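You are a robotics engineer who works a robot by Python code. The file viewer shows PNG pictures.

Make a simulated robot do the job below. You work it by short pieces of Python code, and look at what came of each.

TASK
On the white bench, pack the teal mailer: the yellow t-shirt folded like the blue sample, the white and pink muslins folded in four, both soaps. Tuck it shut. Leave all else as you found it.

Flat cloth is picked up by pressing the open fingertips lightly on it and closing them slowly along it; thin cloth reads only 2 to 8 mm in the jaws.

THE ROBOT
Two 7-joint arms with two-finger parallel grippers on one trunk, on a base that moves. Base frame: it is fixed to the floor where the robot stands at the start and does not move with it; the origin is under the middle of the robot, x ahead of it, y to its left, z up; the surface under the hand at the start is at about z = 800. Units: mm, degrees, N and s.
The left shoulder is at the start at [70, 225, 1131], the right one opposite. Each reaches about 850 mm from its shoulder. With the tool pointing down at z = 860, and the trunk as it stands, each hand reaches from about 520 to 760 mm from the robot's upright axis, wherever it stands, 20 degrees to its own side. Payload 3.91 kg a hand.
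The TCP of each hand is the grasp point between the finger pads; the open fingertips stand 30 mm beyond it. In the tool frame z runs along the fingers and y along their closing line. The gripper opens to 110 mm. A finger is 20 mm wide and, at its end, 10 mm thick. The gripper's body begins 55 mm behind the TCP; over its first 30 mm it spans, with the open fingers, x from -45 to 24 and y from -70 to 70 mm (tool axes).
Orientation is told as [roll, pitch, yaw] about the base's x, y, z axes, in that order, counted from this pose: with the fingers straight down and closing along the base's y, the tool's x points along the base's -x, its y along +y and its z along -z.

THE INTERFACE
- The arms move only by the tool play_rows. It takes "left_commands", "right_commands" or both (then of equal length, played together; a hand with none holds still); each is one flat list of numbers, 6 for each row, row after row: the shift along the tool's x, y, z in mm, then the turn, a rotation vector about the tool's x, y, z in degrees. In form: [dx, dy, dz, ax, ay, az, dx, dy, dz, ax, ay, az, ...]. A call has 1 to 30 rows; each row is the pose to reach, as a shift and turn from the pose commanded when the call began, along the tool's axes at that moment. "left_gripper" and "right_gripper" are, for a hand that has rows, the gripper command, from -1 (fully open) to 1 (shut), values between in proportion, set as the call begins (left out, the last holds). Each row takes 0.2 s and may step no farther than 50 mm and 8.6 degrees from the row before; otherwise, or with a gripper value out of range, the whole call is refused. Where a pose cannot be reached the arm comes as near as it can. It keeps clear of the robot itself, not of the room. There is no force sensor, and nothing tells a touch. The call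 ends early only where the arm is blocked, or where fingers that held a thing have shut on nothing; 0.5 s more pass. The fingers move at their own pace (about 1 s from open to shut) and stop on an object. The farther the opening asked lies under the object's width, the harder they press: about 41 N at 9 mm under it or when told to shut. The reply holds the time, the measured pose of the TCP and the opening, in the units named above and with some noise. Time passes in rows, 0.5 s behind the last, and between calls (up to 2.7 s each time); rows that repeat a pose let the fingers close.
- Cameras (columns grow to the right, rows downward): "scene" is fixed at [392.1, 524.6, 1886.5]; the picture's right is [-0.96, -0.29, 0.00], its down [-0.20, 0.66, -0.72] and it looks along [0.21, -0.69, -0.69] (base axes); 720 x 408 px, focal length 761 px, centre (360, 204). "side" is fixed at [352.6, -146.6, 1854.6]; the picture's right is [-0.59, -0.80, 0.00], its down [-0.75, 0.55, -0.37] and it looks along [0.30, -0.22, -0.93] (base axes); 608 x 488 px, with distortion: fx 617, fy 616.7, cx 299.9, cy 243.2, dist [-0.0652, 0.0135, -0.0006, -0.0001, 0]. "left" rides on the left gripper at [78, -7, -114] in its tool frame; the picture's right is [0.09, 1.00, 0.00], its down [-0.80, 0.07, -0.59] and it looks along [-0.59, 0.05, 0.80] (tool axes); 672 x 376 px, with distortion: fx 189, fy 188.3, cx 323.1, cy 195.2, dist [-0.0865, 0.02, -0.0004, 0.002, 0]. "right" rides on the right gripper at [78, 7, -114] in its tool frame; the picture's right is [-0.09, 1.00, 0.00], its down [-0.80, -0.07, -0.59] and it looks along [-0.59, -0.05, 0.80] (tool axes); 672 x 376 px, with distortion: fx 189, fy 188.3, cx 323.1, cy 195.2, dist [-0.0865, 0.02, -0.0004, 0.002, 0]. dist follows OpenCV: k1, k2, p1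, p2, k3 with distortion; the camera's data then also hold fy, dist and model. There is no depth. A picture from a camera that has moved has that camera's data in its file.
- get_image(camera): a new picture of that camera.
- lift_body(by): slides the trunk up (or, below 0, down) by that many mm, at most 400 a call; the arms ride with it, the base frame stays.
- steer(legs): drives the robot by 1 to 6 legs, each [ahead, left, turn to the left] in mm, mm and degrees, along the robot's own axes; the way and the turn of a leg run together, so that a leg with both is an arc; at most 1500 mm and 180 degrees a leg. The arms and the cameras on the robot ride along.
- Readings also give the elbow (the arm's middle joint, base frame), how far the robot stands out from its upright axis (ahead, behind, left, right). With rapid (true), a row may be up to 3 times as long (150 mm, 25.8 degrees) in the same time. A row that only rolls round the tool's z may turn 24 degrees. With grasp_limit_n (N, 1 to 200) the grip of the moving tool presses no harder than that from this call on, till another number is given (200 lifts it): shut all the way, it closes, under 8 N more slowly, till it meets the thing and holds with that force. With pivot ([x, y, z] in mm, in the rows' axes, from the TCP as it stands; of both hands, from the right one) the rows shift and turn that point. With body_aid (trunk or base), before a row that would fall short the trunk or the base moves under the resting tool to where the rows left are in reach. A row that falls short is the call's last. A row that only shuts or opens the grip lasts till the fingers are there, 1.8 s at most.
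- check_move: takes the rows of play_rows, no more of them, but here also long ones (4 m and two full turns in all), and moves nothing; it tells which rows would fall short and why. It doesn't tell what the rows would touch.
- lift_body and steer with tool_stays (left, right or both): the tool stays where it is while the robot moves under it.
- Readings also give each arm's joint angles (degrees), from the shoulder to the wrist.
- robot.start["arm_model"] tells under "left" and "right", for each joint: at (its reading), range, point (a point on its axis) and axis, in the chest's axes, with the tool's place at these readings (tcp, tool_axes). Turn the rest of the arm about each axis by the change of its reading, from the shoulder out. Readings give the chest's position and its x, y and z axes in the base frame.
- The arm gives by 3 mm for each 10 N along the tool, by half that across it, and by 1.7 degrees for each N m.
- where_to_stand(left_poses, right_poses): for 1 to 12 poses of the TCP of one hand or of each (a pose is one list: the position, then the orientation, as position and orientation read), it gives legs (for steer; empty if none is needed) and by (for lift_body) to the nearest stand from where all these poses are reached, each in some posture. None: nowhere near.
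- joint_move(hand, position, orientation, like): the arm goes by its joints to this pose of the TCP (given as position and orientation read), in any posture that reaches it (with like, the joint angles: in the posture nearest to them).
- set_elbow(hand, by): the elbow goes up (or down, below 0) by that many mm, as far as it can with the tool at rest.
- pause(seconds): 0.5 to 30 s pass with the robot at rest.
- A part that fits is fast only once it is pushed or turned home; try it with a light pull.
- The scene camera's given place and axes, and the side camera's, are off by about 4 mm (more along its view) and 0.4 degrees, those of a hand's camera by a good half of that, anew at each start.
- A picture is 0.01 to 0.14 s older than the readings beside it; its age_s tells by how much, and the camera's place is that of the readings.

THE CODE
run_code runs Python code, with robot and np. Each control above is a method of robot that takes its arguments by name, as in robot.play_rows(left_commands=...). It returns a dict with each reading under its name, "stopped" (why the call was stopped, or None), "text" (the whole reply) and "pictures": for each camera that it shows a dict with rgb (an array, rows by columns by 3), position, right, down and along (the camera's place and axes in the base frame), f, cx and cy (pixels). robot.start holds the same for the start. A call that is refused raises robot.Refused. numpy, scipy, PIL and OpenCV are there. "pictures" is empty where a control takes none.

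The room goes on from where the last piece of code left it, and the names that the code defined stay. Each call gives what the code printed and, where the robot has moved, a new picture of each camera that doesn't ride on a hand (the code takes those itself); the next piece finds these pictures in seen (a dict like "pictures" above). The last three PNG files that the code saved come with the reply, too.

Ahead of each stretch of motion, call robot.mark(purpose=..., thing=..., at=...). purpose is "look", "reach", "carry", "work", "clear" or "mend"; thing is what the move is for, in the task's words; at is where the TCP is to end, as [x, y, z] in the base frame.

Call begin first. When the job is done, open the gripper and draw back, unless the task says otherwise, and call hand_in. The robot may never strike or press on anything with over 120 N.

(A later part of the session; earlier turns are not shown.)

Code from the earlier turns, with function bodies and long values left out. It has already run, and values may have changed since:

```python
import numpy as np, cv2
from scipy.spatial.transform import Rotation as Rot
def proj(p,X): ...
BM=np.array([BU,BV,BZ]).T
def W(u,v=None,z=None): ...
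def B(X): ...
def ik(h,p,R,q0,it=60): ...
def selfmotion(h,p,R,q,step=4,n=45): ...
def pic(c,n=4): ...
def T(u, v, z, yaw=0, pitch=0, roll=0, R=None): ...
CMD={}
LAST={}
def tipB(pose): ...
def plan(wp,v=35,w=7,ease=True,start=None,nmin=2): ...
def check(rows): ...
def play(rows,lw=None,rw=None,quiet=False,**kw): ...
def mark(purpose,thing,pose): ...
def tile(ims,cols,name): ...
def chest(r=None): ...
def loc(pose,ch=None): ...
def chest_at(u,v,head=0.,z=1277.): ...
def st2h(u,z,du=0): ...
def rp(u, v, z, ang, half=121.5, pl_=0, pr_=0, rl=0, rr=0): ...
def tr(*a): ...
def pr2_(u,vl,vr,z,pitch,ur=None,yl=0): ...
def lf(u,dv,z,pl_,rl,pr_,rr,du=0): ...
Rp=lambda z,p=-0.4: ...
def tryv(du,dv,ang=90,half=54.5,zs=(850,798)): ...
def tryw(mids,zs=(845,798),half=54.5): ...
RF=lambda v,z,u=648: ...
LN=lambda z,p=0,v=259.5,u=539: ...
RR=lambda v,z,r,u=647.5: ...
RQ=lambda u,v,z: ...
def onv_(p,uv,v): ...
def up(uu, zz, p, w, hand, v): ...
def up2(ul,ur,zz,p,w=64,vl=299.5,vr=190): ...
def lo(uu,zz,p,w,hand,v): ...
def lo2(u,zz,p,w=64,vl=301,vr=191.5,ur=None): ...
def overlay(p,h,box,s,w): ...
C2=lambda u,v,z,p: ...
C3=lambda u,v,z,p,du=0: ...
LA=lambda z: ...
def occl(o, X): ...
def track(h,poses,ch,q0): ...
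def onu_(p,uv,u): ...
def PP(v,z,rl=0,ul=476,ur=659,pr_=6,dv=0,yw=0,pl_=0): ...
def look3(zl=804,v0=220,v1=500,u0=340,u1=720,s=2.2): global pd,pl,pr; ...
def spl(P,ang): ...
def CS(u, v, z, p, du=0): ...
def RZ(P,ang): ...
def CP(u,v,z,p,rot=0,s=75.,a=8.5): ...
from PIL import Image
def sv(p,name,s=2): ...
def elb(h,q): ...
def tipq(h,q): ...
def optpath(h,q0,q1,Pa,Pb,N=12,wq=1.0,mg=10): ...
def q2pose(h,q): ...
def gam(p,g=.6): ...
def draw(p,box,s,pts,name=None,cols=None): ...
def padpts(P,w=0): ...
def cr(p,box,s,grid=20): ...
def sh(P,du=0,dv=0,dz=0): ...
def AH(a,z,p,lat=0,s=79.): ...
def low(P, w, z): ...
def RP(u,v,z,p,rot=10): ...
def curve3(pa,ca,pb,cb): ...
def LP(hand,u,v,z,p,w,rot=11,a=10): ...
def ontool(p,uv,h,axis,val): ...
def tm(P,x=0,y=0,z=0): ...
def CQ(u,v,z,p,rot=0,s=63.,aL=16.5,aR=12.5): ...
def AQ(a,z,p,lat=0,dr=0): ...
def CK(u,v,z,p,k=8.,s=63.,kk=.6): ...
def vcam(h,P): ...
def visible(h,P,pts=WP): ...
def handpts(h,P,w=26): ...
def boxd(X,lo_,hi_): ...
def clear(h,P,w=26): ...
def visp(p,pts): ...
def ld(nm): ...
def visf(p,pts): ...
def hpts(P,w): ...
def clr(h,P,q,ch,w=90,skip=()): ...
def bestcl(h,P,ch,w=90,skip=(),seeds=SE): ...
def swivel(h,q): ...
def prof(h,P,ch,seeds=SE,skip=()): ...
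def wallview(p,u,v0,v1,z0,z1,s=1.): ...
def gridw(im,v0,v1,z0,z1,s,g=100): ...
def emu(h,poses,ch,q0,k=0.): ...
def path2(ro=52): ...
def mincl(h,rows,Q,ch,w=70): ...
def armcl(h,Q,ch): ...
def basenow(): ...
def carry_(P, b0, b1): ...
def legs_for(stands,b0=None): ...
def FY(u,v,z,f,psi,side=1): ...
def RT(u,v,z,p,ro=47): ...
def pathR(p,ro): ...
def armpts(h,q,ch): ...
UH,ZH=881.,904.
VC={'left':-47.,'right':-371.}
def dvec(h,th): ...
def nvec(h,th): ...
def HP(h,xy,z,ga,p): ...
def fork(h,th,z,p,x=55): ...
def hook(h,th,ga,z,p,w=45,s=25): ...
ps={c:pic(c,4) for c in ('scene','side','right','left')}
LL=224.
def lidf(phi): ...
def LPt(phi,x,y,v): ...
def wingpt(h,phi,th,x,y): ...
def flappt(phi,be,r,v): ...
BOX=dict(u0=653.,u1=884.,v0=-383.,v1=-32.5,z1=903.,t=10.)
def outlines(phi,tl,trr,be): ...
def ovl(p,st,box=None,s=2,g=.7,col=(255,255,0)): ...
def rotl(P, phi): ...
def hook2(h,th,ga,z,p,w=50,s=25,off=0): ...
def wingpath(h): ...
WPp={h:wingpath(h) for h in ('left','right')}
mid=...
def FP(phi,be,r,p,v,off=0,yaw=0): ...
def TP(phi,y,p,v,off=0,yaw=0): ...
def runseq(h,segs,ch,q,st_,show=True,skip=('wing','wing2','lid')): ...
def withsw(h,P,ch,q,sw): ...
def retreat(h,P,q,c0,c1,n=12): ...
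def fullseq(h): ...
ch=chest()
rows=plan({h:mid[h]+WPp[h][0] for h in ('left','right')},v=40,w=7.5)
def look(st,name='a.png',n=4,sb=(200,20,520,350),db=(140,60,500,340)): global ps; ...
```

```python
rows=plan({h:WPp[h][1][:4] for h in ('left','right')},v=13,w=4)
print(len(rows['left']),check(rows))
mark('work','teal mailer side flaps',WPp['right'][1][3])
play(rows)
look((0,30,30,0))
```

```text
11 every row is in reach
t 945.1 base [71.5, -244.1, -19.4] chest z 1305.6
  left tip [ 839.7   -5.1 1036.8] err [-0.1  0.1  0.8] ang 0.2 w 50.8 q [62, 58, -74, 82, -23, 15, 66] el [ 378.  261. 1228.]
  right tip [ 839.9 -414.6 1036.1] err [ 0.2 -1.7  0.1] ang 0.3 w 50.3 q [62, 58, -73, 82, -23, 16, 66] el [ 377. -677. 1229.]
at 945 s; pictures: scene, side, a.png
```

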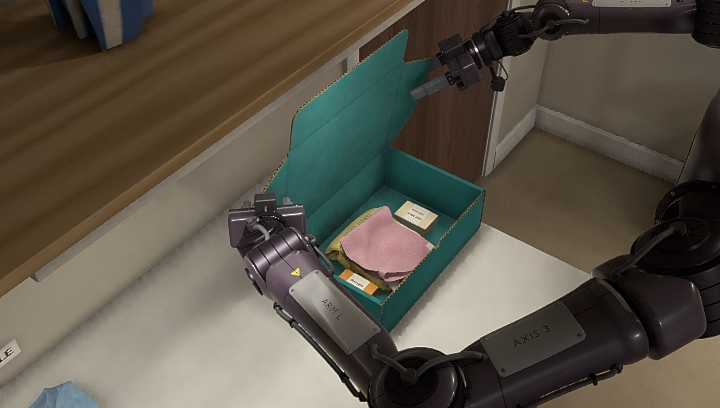

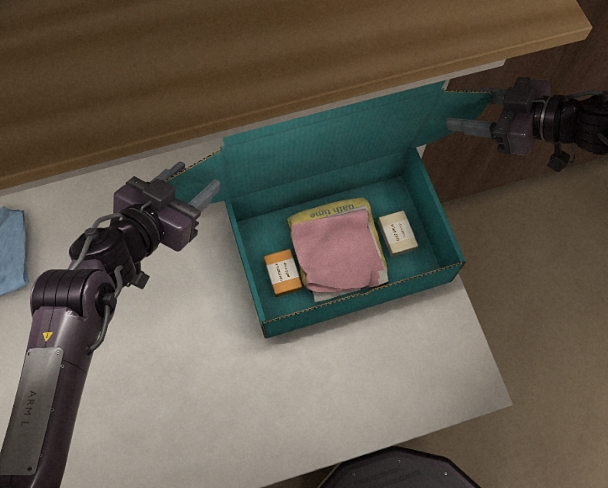

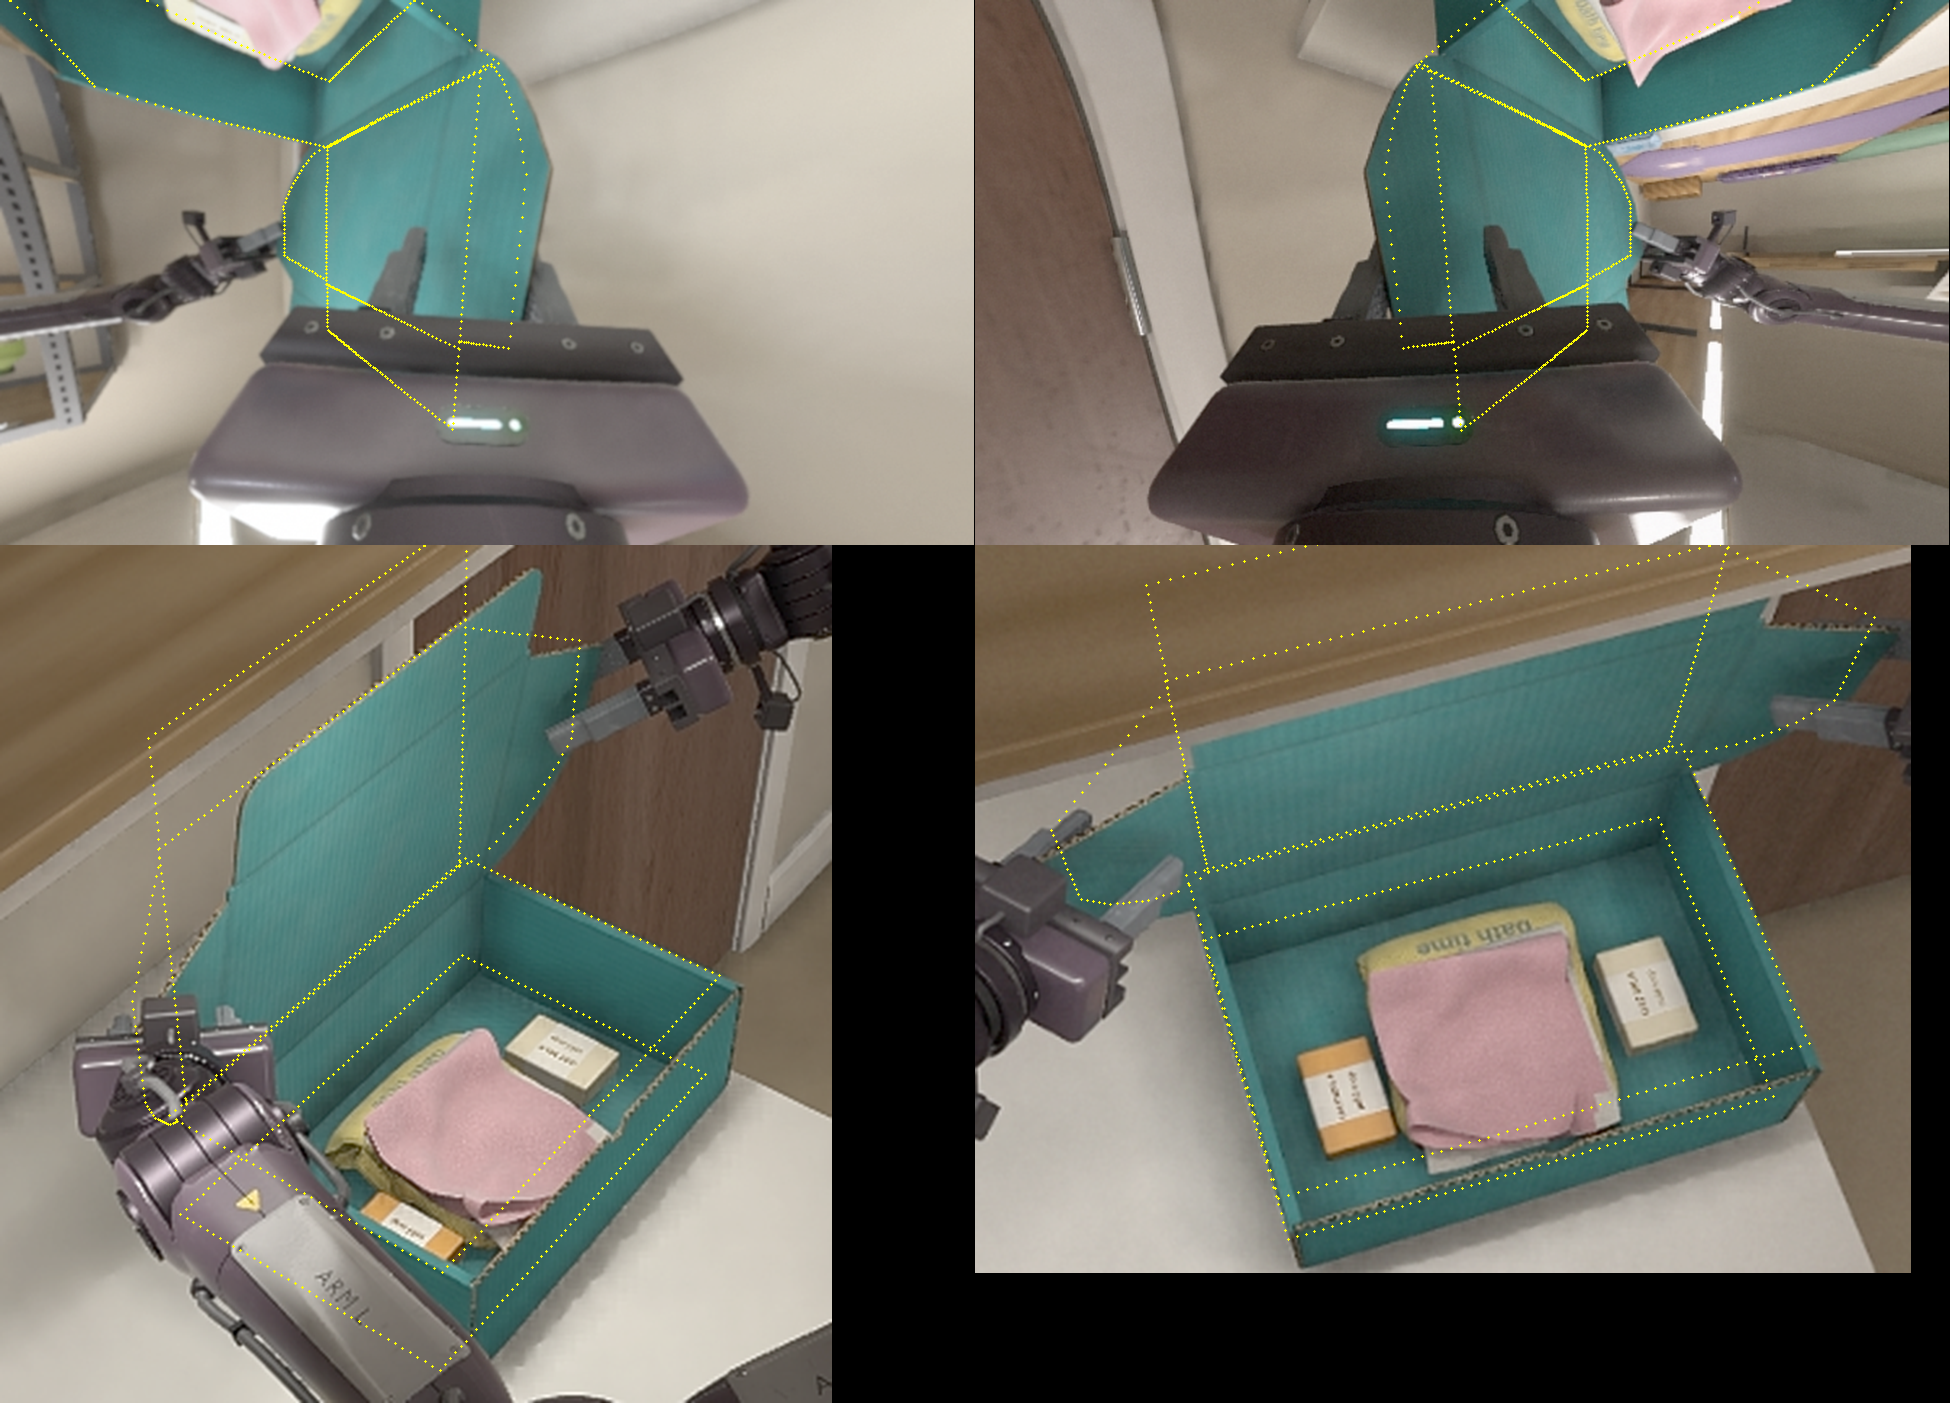

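```python
A1=ps={c:pic(c,6) for c in ('scene','side','right','left')}
tile([cr(gam(ps['scene'],.7),(250,20,500,345),3.8),cr(gam(ps['side'],.7),(150,70,510,345),2.7)],2,'a.png')
tile([cr(gam(ps['left'],.7),(0,0,420,240),2.3),cr(gam(ps['right'],.7),(230,0,650,240),2.3)],2,'b.png')
```

```text
at 945 s; pictures: a.png, b.png
```

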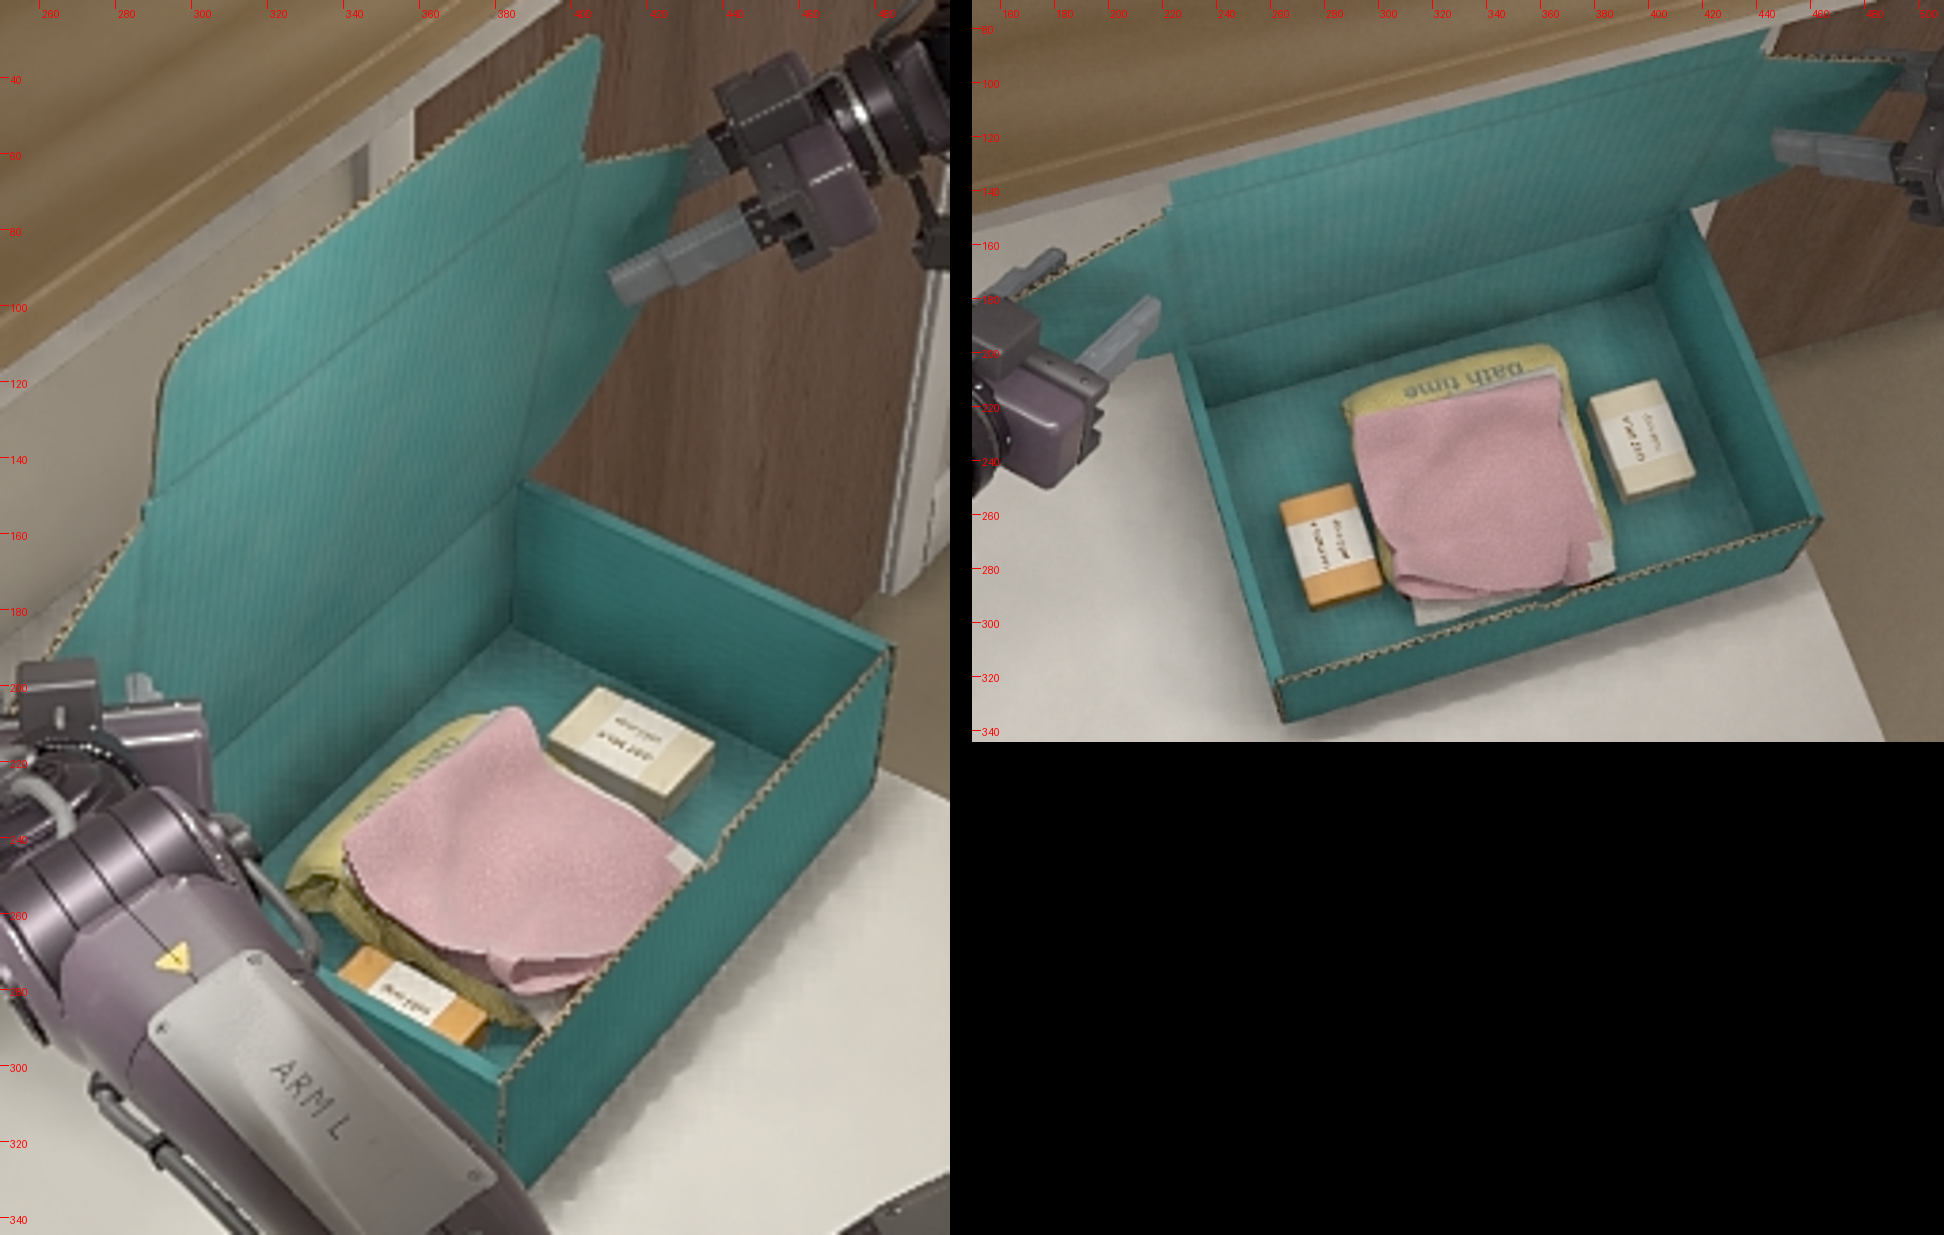

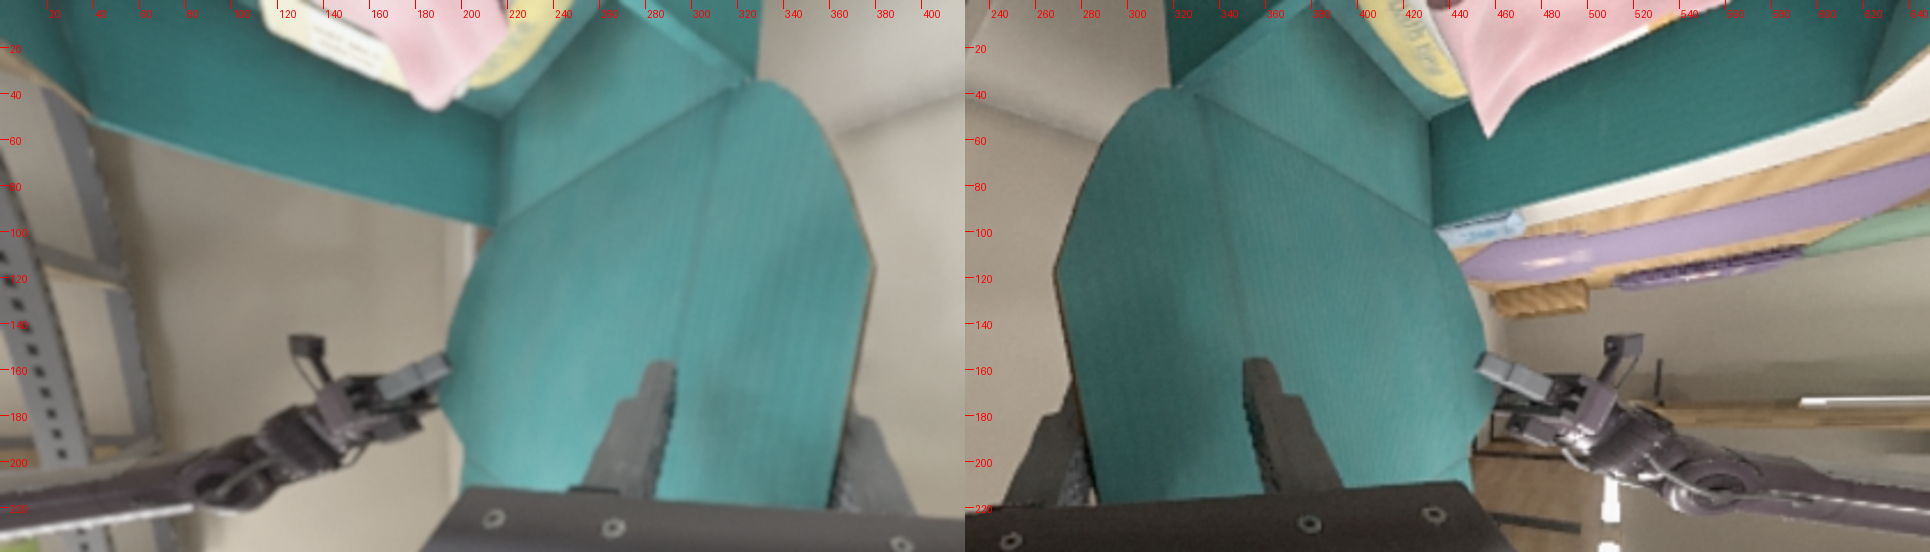

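```python
from scipy.optimize import least_squares
BP=dict(du=0.,dv=0.,yaw=0.,tip=0.)
BC=np.array([768.,-208.,800.])
def bx(X,bp=None):
    bp=bp or BP; X=np.array(X,float)
    a=np.radians(bp['tip']); piv=np.array([653.,0,800.]); d=X-piv
    d=np.array([d[0]*np.cos(a)-d[2]*np.sin(a),d[1],d[0]*np.sin(a)+d[2]*np.cos(a)]); X=piv+d
    return BC+Rot.from_euler('z',bp['yaw'],degrees=True).apply(X-BC)+np.array([bp['du'],bp['dv'],0])
def bxP(P,bp=None):
    bp=bp or BP; Rm=BM@Rot.from_euler('z',bp['yaw'],degrees=True).as_matrix()@Rot.from_euler('y',-bp['tip'],degrees=True).as_matrix()@BM.T
    return (W(*bx(B(P[0]),bp)),Rm@P[1])
def feat(n,st):
    phi,tl,trr,be=st; b=BOX
    if n[0] in 'FB' and len(n)==3: return np.array([b['u0'] if n[0]=='F' else b['u1'],b['v1'] if n[1]=='L' else b['v0'],b['z1'] if n[2]=='t' else 800.])
    h='left' if n[1]=='L' else 'right'; th=tl if h=='left' else trr
    if n[0]=='W': return wingpt(h,phi,th,*{'o':(92,96),'t':(93,183),'r':(0,217)}[n[2]])
    if n[0]=='C': return LPt(phi,0,LL,VC[h])
def fit(obs,st0,free=('du','dv','yaw','tip','phi','tl','tr'),P=None,show=True):
    P=P or ps; base=dict(BP,phi=st0[0],tl=st0[1],tr=st0[2],be=st0[3])
    def res(x):
        d=dict(base); d.update(zip(free,x)); out=[]
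        for c,n,uv in obs:
            X=W(*bx(feat(n,(d['phi'],d['tl'],d['tr'],d['be'])),d)); out+=list(np.array(proj(P[c],X)).ravel()-uv)
        return np.array(out)
    s=least_squares(res,[base[k] for k in free],loss='soft_l1'); d=dict(base); d.update(zip(free,s.x))
    if show: print({k:round(float(v),1) for k,v in d.items()}); print([(c[:2],n,r.round(1).tolist()) for (c,n,_),r in zip(obs,s.fun.reshape(-1,2))])
    return d
_outl=outlines
def outlines(*st): return [[bx(x) for x in l] for l in _outl(*st)]
obs=[('scene','FRt',(485,189.8)),('scene','FLt',(381.1,303.2)),('scene','BRt',(388.2,145.3)),('scene','FRb',(480,227.4)),('scene','WRt',(430.6,58.7)),('scene','WRr',(403.2,62.1)),('scene','CL',(288.4,151.1)),
('side','FRt',(464.7,261)),('side','FLt',(260.6,322.8)),('side','FLb',(265.1,336.9)),('side','FRb',(451.4,280.2)),('side','WRt',(493.2,92.5)),('side','WRr',(443.2,90.2)),('side','BLt',(223.6,200.2)),('side','BRt',(414.7,146.2)),
('left','WLo',(379.9,115.6)),('left','BLt',(327.3,33.8)),('left','FRt',(39.5,52.5)),('right','WRo',(268.6,117.8)),('right','BRt',(319.9,37.3)),('right','FLt',(622.1,44.7))]
d=fit(obs,(10,10,10,0)); BP.update({k:d[k] for k in BP})
look((d['phi'],d['tl'],d['tr'],0))
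```

```text
{'du': -19.6, 'dv': 0.1, 'yaw': 0.7, 'tip': 0.4, 'phi': 8.9, 'tl': 5.0, 'tr': 7.2, 'be': 0.0}
[('sc', 'FRt', [-0.0, -1.1]), ('sc', 'FLt', [-0.1, 2.1]), ('sc', 'BRt', [-2.9, -2.2]), ('sc', 'FRb', [-1.4, -1.0]), ('sc', 'WRt', [0.0, -1.6]), ('sc', 'WRr', [-1.0, -0.2]), ('sc', 'CL', [-0.2, 0.6]), ('si', 'FRt', [0.5, -0.0]), ('si', 'FLt', [0.2, 0.7]), ('si', 'FLb', [-1.0, 1.1]), ('si', 'FRb', [-0.7, 0.1]), ('si', 'WRt', [1.5, 0.6]), ('si', 'WRr', [-1.3, 0.4]), ('si', 'BLt', [-0.5, -2.8]), ('si', 'BRt', [-0.6, -1.9]), ('le', 'WLo', [-0.5, 0.8]), ('le', 'BLt', [2.9, -0.6]), ('le', 'FRt', [-2.5, -2.4]), ('ri', 'WRo', [-1.8, -1.4]), ('ri', 'BRt', [-3.9, 0.2]), ('ri', 'FLt', [-0.0, -1.4])]
at 945 s; pictures: a.png
```

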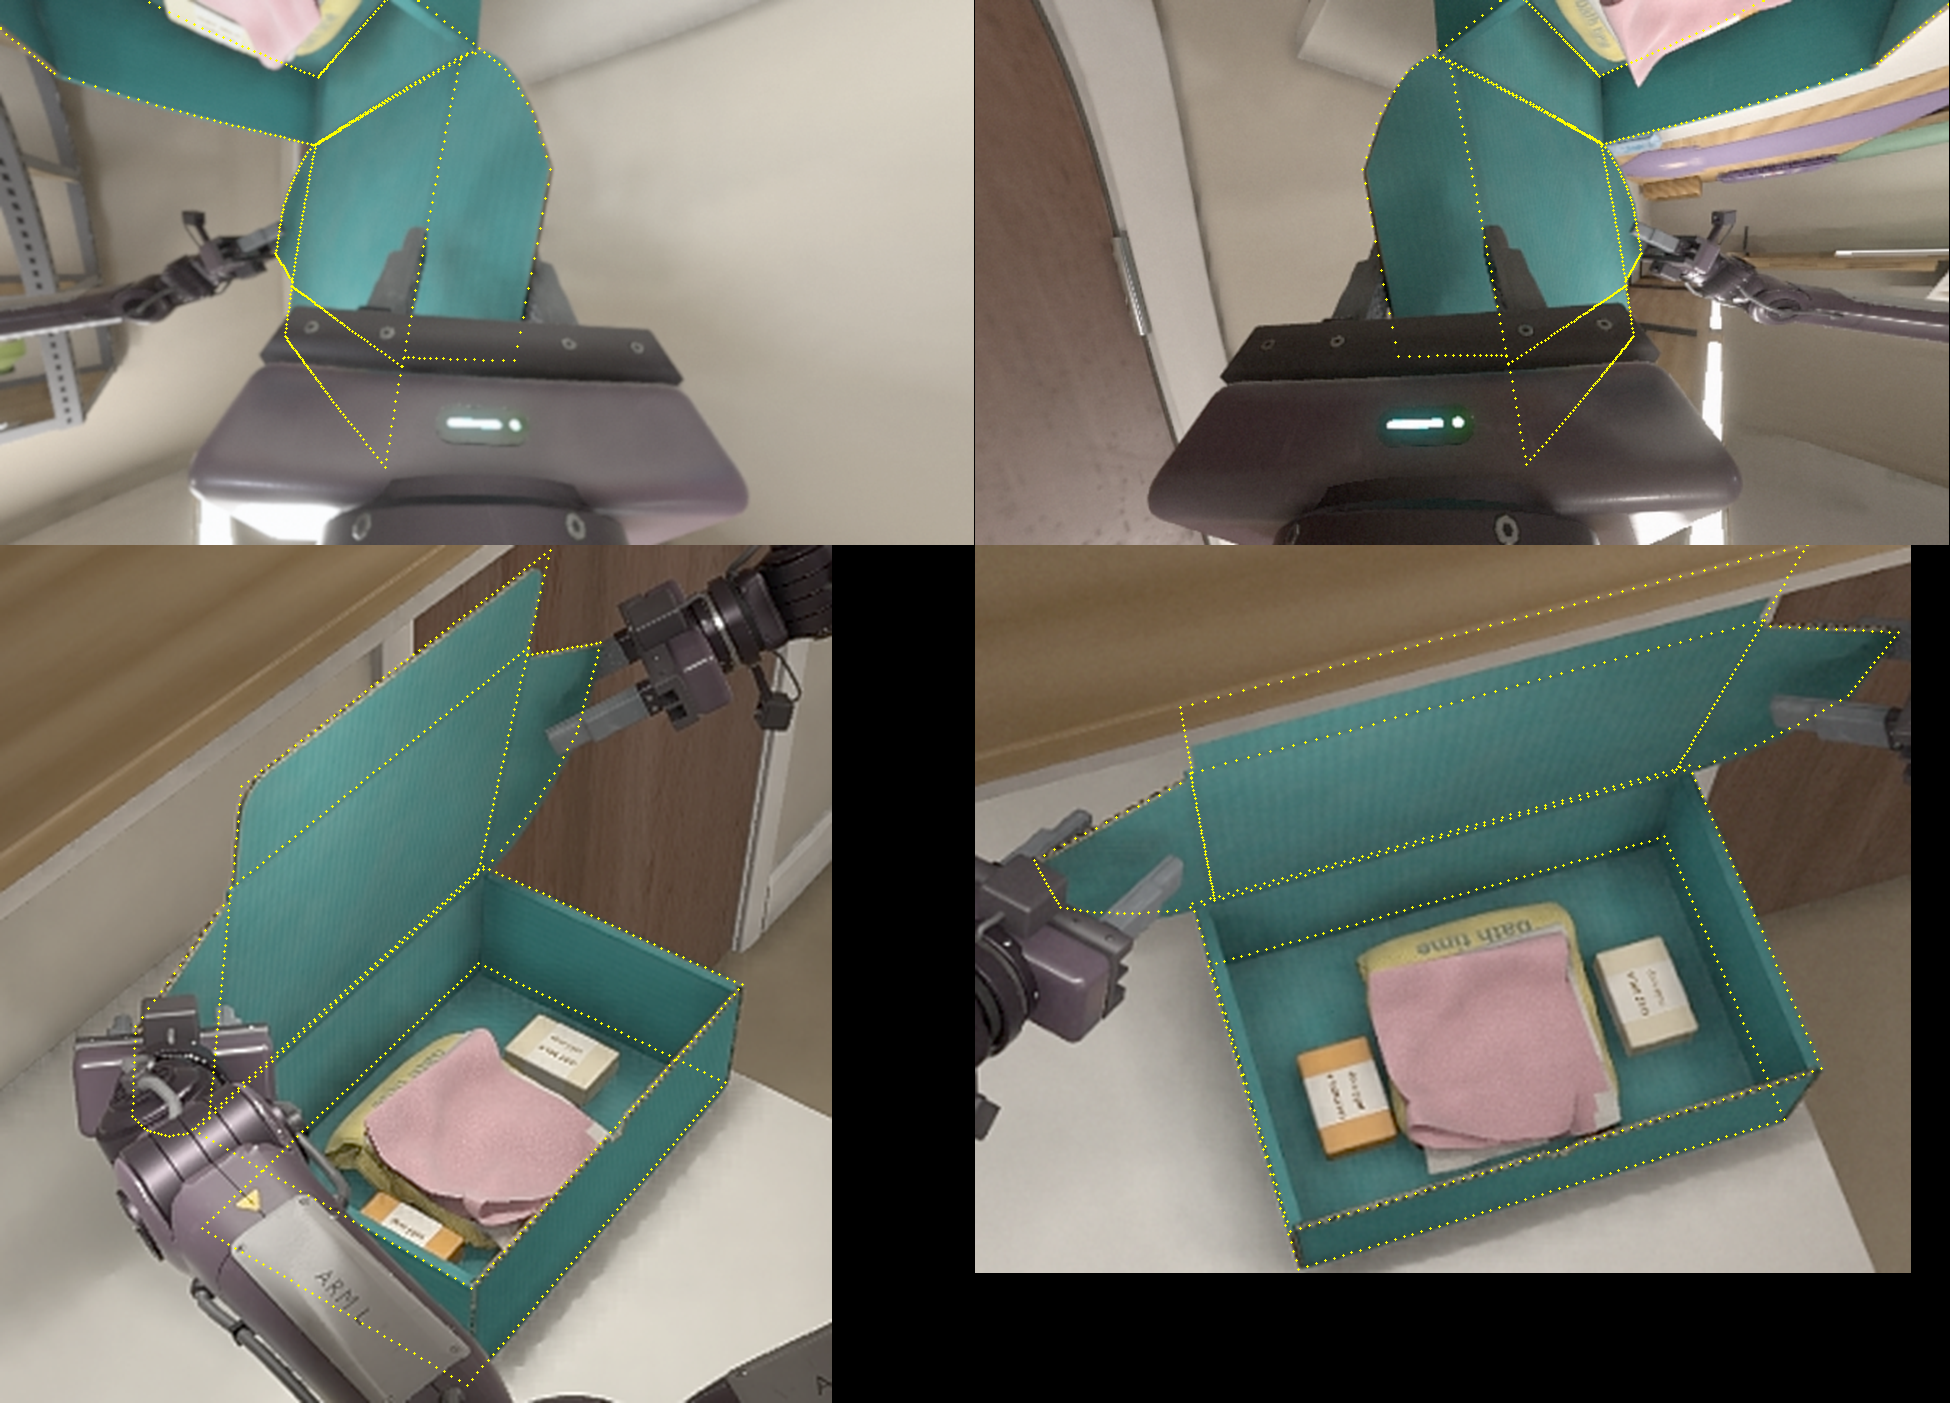

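```python
BP.update(tip=0.,yaw=.4,du=-21.,dv=0.)
def forkW(h,th,w,x=52,z=1028,p=52,t=3.5):
    de=np.degrees(np.arcsin(max(w-t,0)/(93-x+4))); ga=th+de
    c=np.array([UH,VC[h]])+x*dvec(h,th)-t/2*nvec(h,th)
    return HP(h,c+max(w,t)/2*nvec(h,ga),z,ga,p)
def mixP(A,Bq,t,tp=None):
    R=(Rot.from_matrix(A[1])*Rot.from_rotvec(t*(Rot.from_matrix(A[1]).inv()*Rot.from_matrix(Bq[1])).as_rotvec())).as_matrix()
    tp=t if tp is None else tp
    a=A[0]+A[1][:,2]*-10; b=Bq[0]+Bq[1][:,2]*-10
    return (a*(1-tp)+b*tp+10*R[:,2],R)
G={h:bxP(forkW(h,38,12)) for h in ('left','right')}
for h in G: print(h,tipB(CMD[h]).round(1),tipB(G[h]).round(1),B(CMD[h][0]-20*CMD[h][1][:,2]).round(1),B(G[h][0]-20*G[h][1][:,2]).round(1))
rows={h:[mixP(CMD[h],G[h],t,tp) for t,tp in ((.3,.05),(.65,.4),(.9,.8),(1,1))] for h in G}
print(check(rows))
for h in G:
    q=np.array(LAST['r'][h+'_joint angles'])
    runseq(h,[[G[h]],[bxP(forkW(h,th,12)) for th in (50,65,80,95)]],chest(),q,CMD[h])
```

```text
left [ 839.8   -5.1 1036. ] [ 829.1   -2.  1028. ] [ 808.8   26.9 1058.7] [ 799.3   23.7 1058.8]
right [ 839.8 -412.9 1036. ] [ 832.  -414.8 1028. ] [ 808.8 -444.9 1058.7] [ 802.5 -440.9 1058.8]
every row is in reach
  left 0 4 [ 829.   -2. 1028.] [68, 56, -75, 85, -35, 3, 72] err 0.3 marg 49 cam 168 sw 85 (102, 'shelf-arm')
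  left 1 12 [ 806.  -47. 1028.] [58, 34, -63, 95, -56, -71, 127] err 0.2 marg 28 cam 165 sw 66 (104, 'shelf-arm')
  right 0 4 [ 832. -415. 1028.] [67, 57, -75, 84, -35, 5, 71] err 0.2 marg 49 cam 169 sw 85 (101, 'shelf-arm')
  right 1 12 [ 808. -370. 1028.] [58, 37, -64, 96, -54, -69, 126] err 0.2 marg 30 cam 165 sw 68 (103, 'shelf-arm')
at 945 s; pictures: scene, side
```

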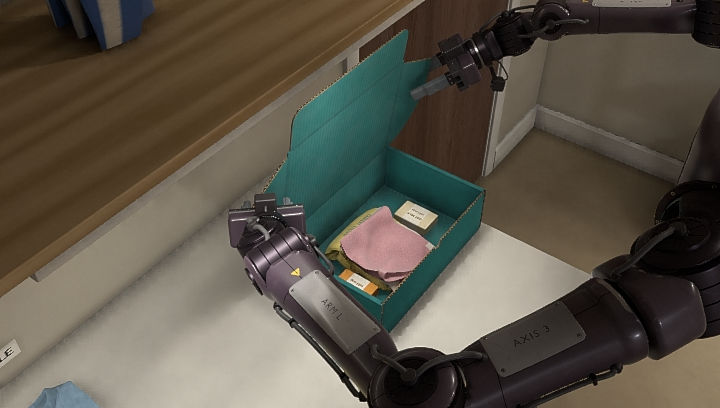

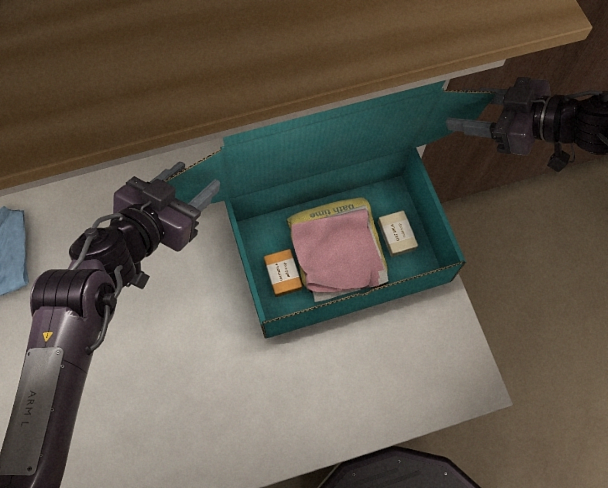

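```python
mark('work','teal mailer side flaps',G['right'])
play(rows,lw=13,rw=13,grasp_limit_n=30)
look((0,38,38,0))
```

```text
STOPPED t: 947.2
left_position: [766.5, -263.1, 1047.9]
left_orientation: [-0.9, -51.9, -60.7]
left_gripper_width: 14.1
left_joint angles: [69.1, 56.7, -76.9, 85.7, -34.7, 5.0, 72.5]
left_elbow: [452.0, 114.0, 1245.0]
right_position: [624.0, -674.4, 1046.5]
right_orientation: [0.6, -52.2, 23.0]
right_gripper_width: 13.9
right_joint angles: [69.0, 57.2, -76.9, 84.5, -34.6, 6.9, 71.0]
right_elbow: [143.0, -765.0, 1246.0]
left joints allow a turn about the tool's z of: [270.0, -170.0]
right joints allow a turn about the tool's z of: [150.0, -270.0]
trunk travel left (down, up): [-801.0, 139.0]
robot x, y, heading: [71.5, -244.1, -19.4]
stands out: [700.0, 260.0, 540.0, 540.0]
chest position: [77.0, -247.3, 1305.3]
chest axes: [[0.9439, -0.3301, -0.0044], [0.3301, 0.9439, 0.0001], [0.0041, -0.0016, 1.0]]
stopped in row 4 (left hand): the held thing left the tool; the commanded pose is now the measured one
at 948 s; pictures: scene, side, a.png
```

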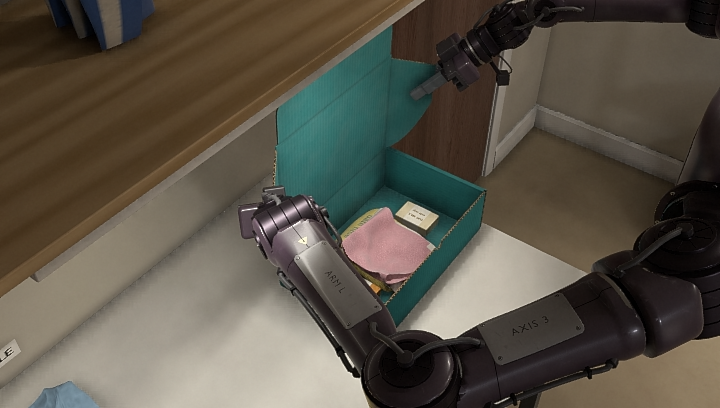

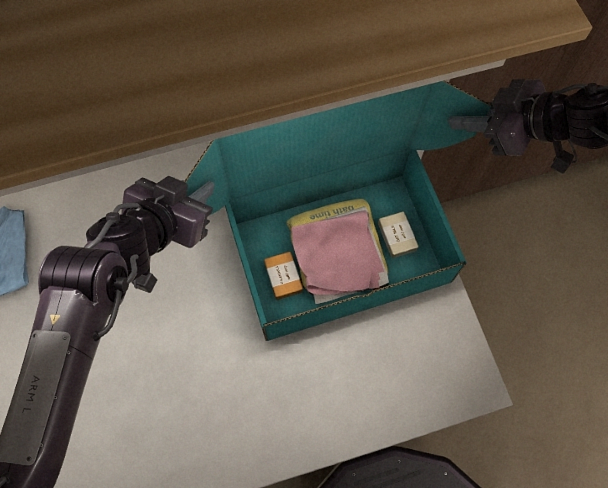

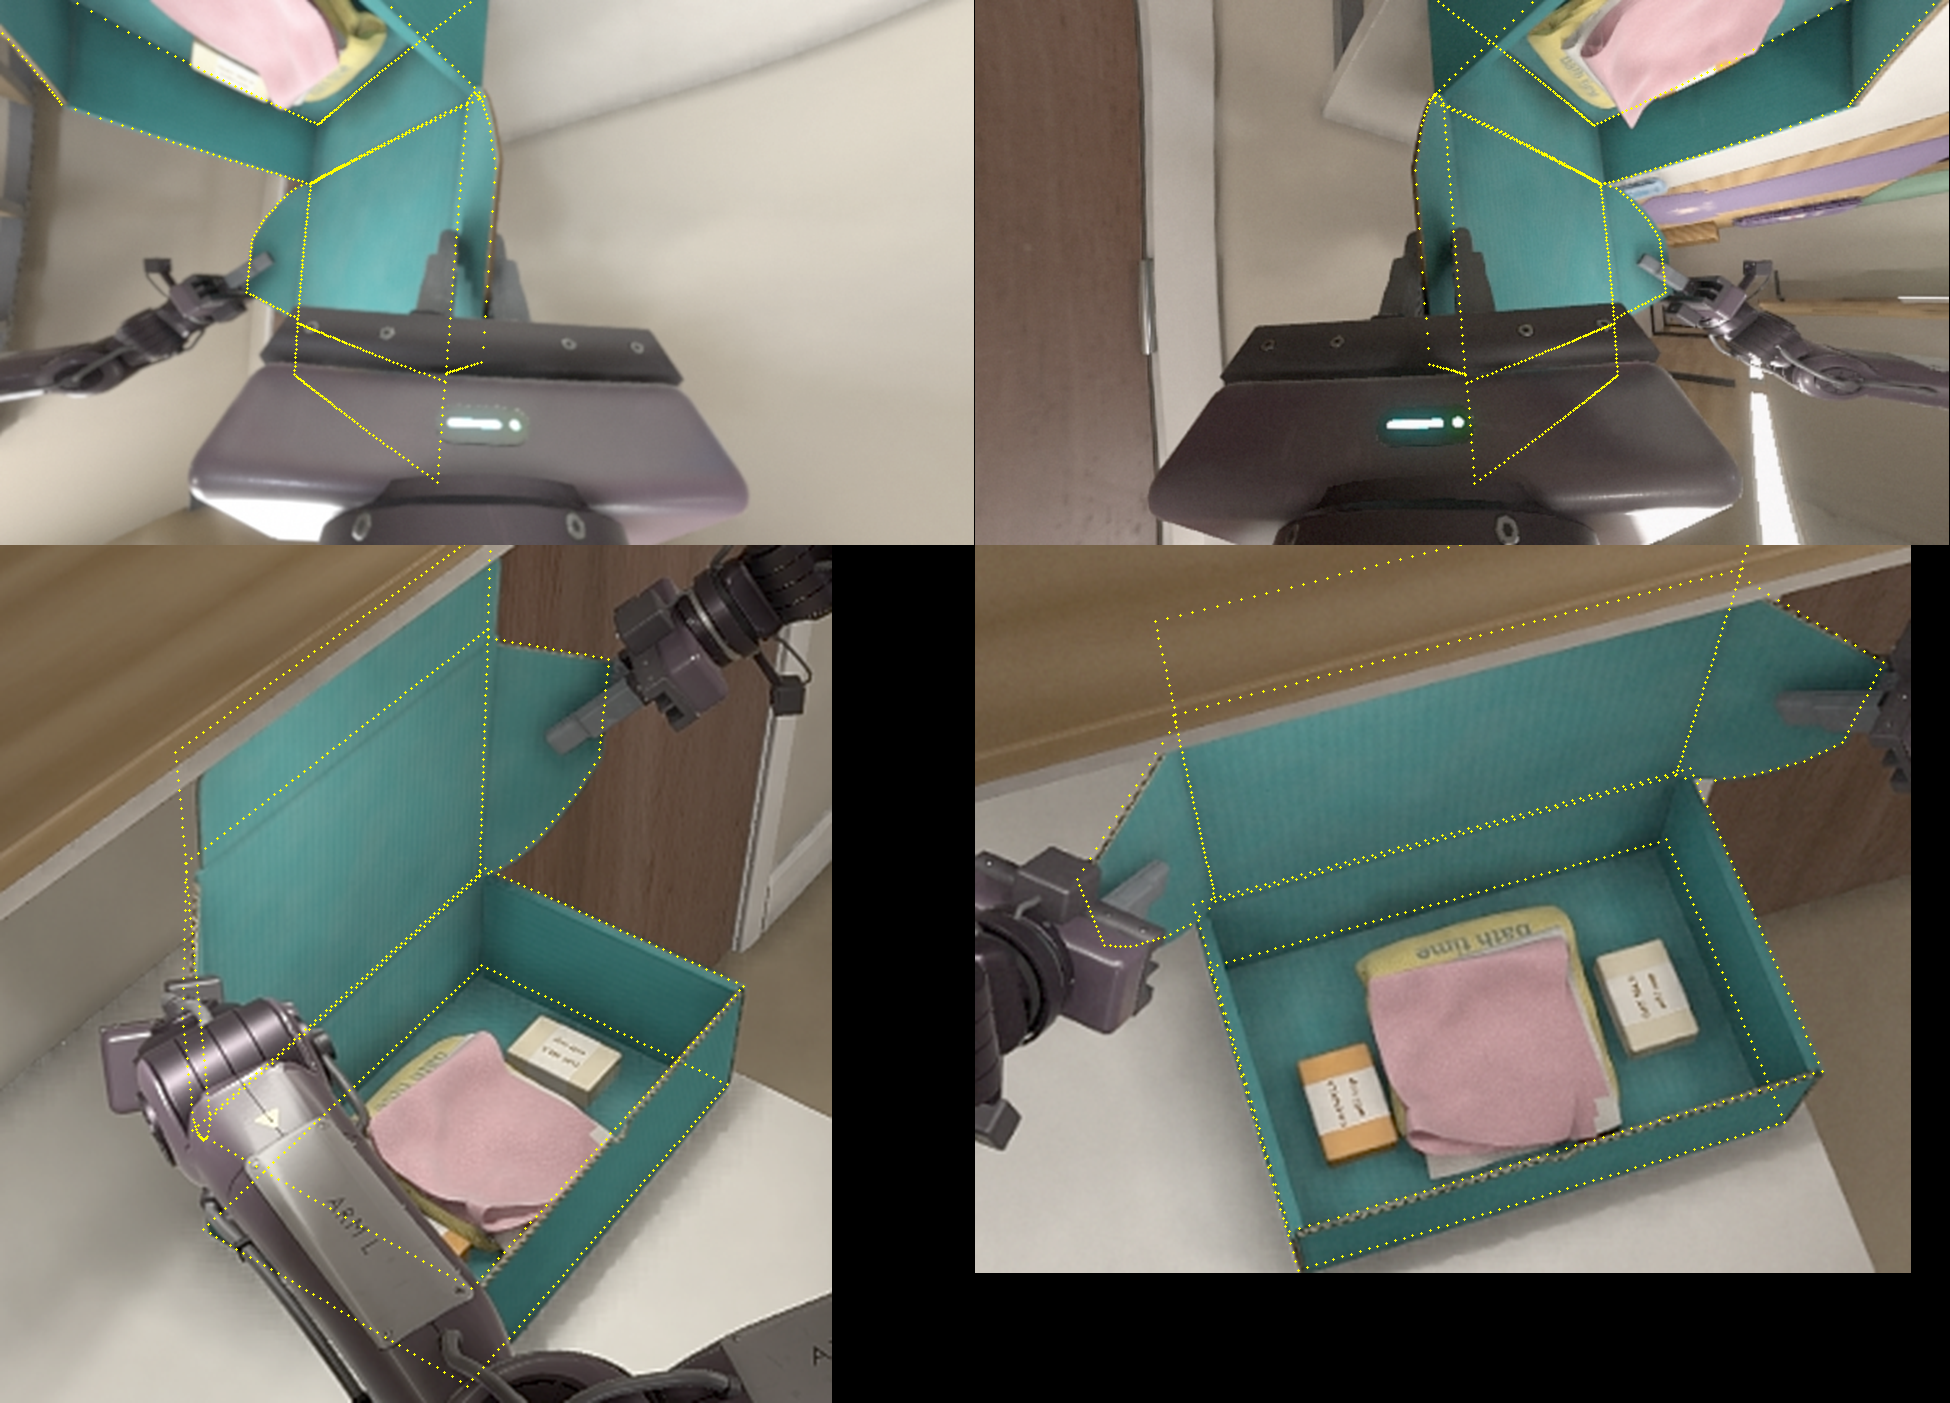

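```python
BP.update(yaw=.2,du=-21.5)
print([tipB(CMD[h]).round(1) for h in CMD])
G={h:[bxP(forkW(h,th,14)) for th in (48,60,72,84)] for h in ('left','right')}
rows=plan(G,v=12,w=5); print(len(rows['left']),check(rows))
mark('work','teal mailer side flaps',G['right'][-1])
play(rows)
look((0,84,84,0))
```

```text
[array([ 827.8,   -8. , 1029.4]), array([ 830.6, -411.2, 1028.1])]
12 every row is in reach
t 950.5 base [71.5, -244.1, -19.4] chest z 1304.7
  left tip [ 807.1  -36.6 1029.1] err [ 1.  -0.5  1.1] ang 0.3 w 14.8 q [62, 44, -70, 101, -46, -59, 119] el [ 425.  212. 1203.]
  right tip [ 807.7 -379.2 1028.3] err [0.4 2.2 0.3] ang 0.6 w 15.1 q [62, 45, -70, 102, -45, -58, 118] el [ 424. -630. 1205.]
at 950 s; pictures: scene, side, a.png
```

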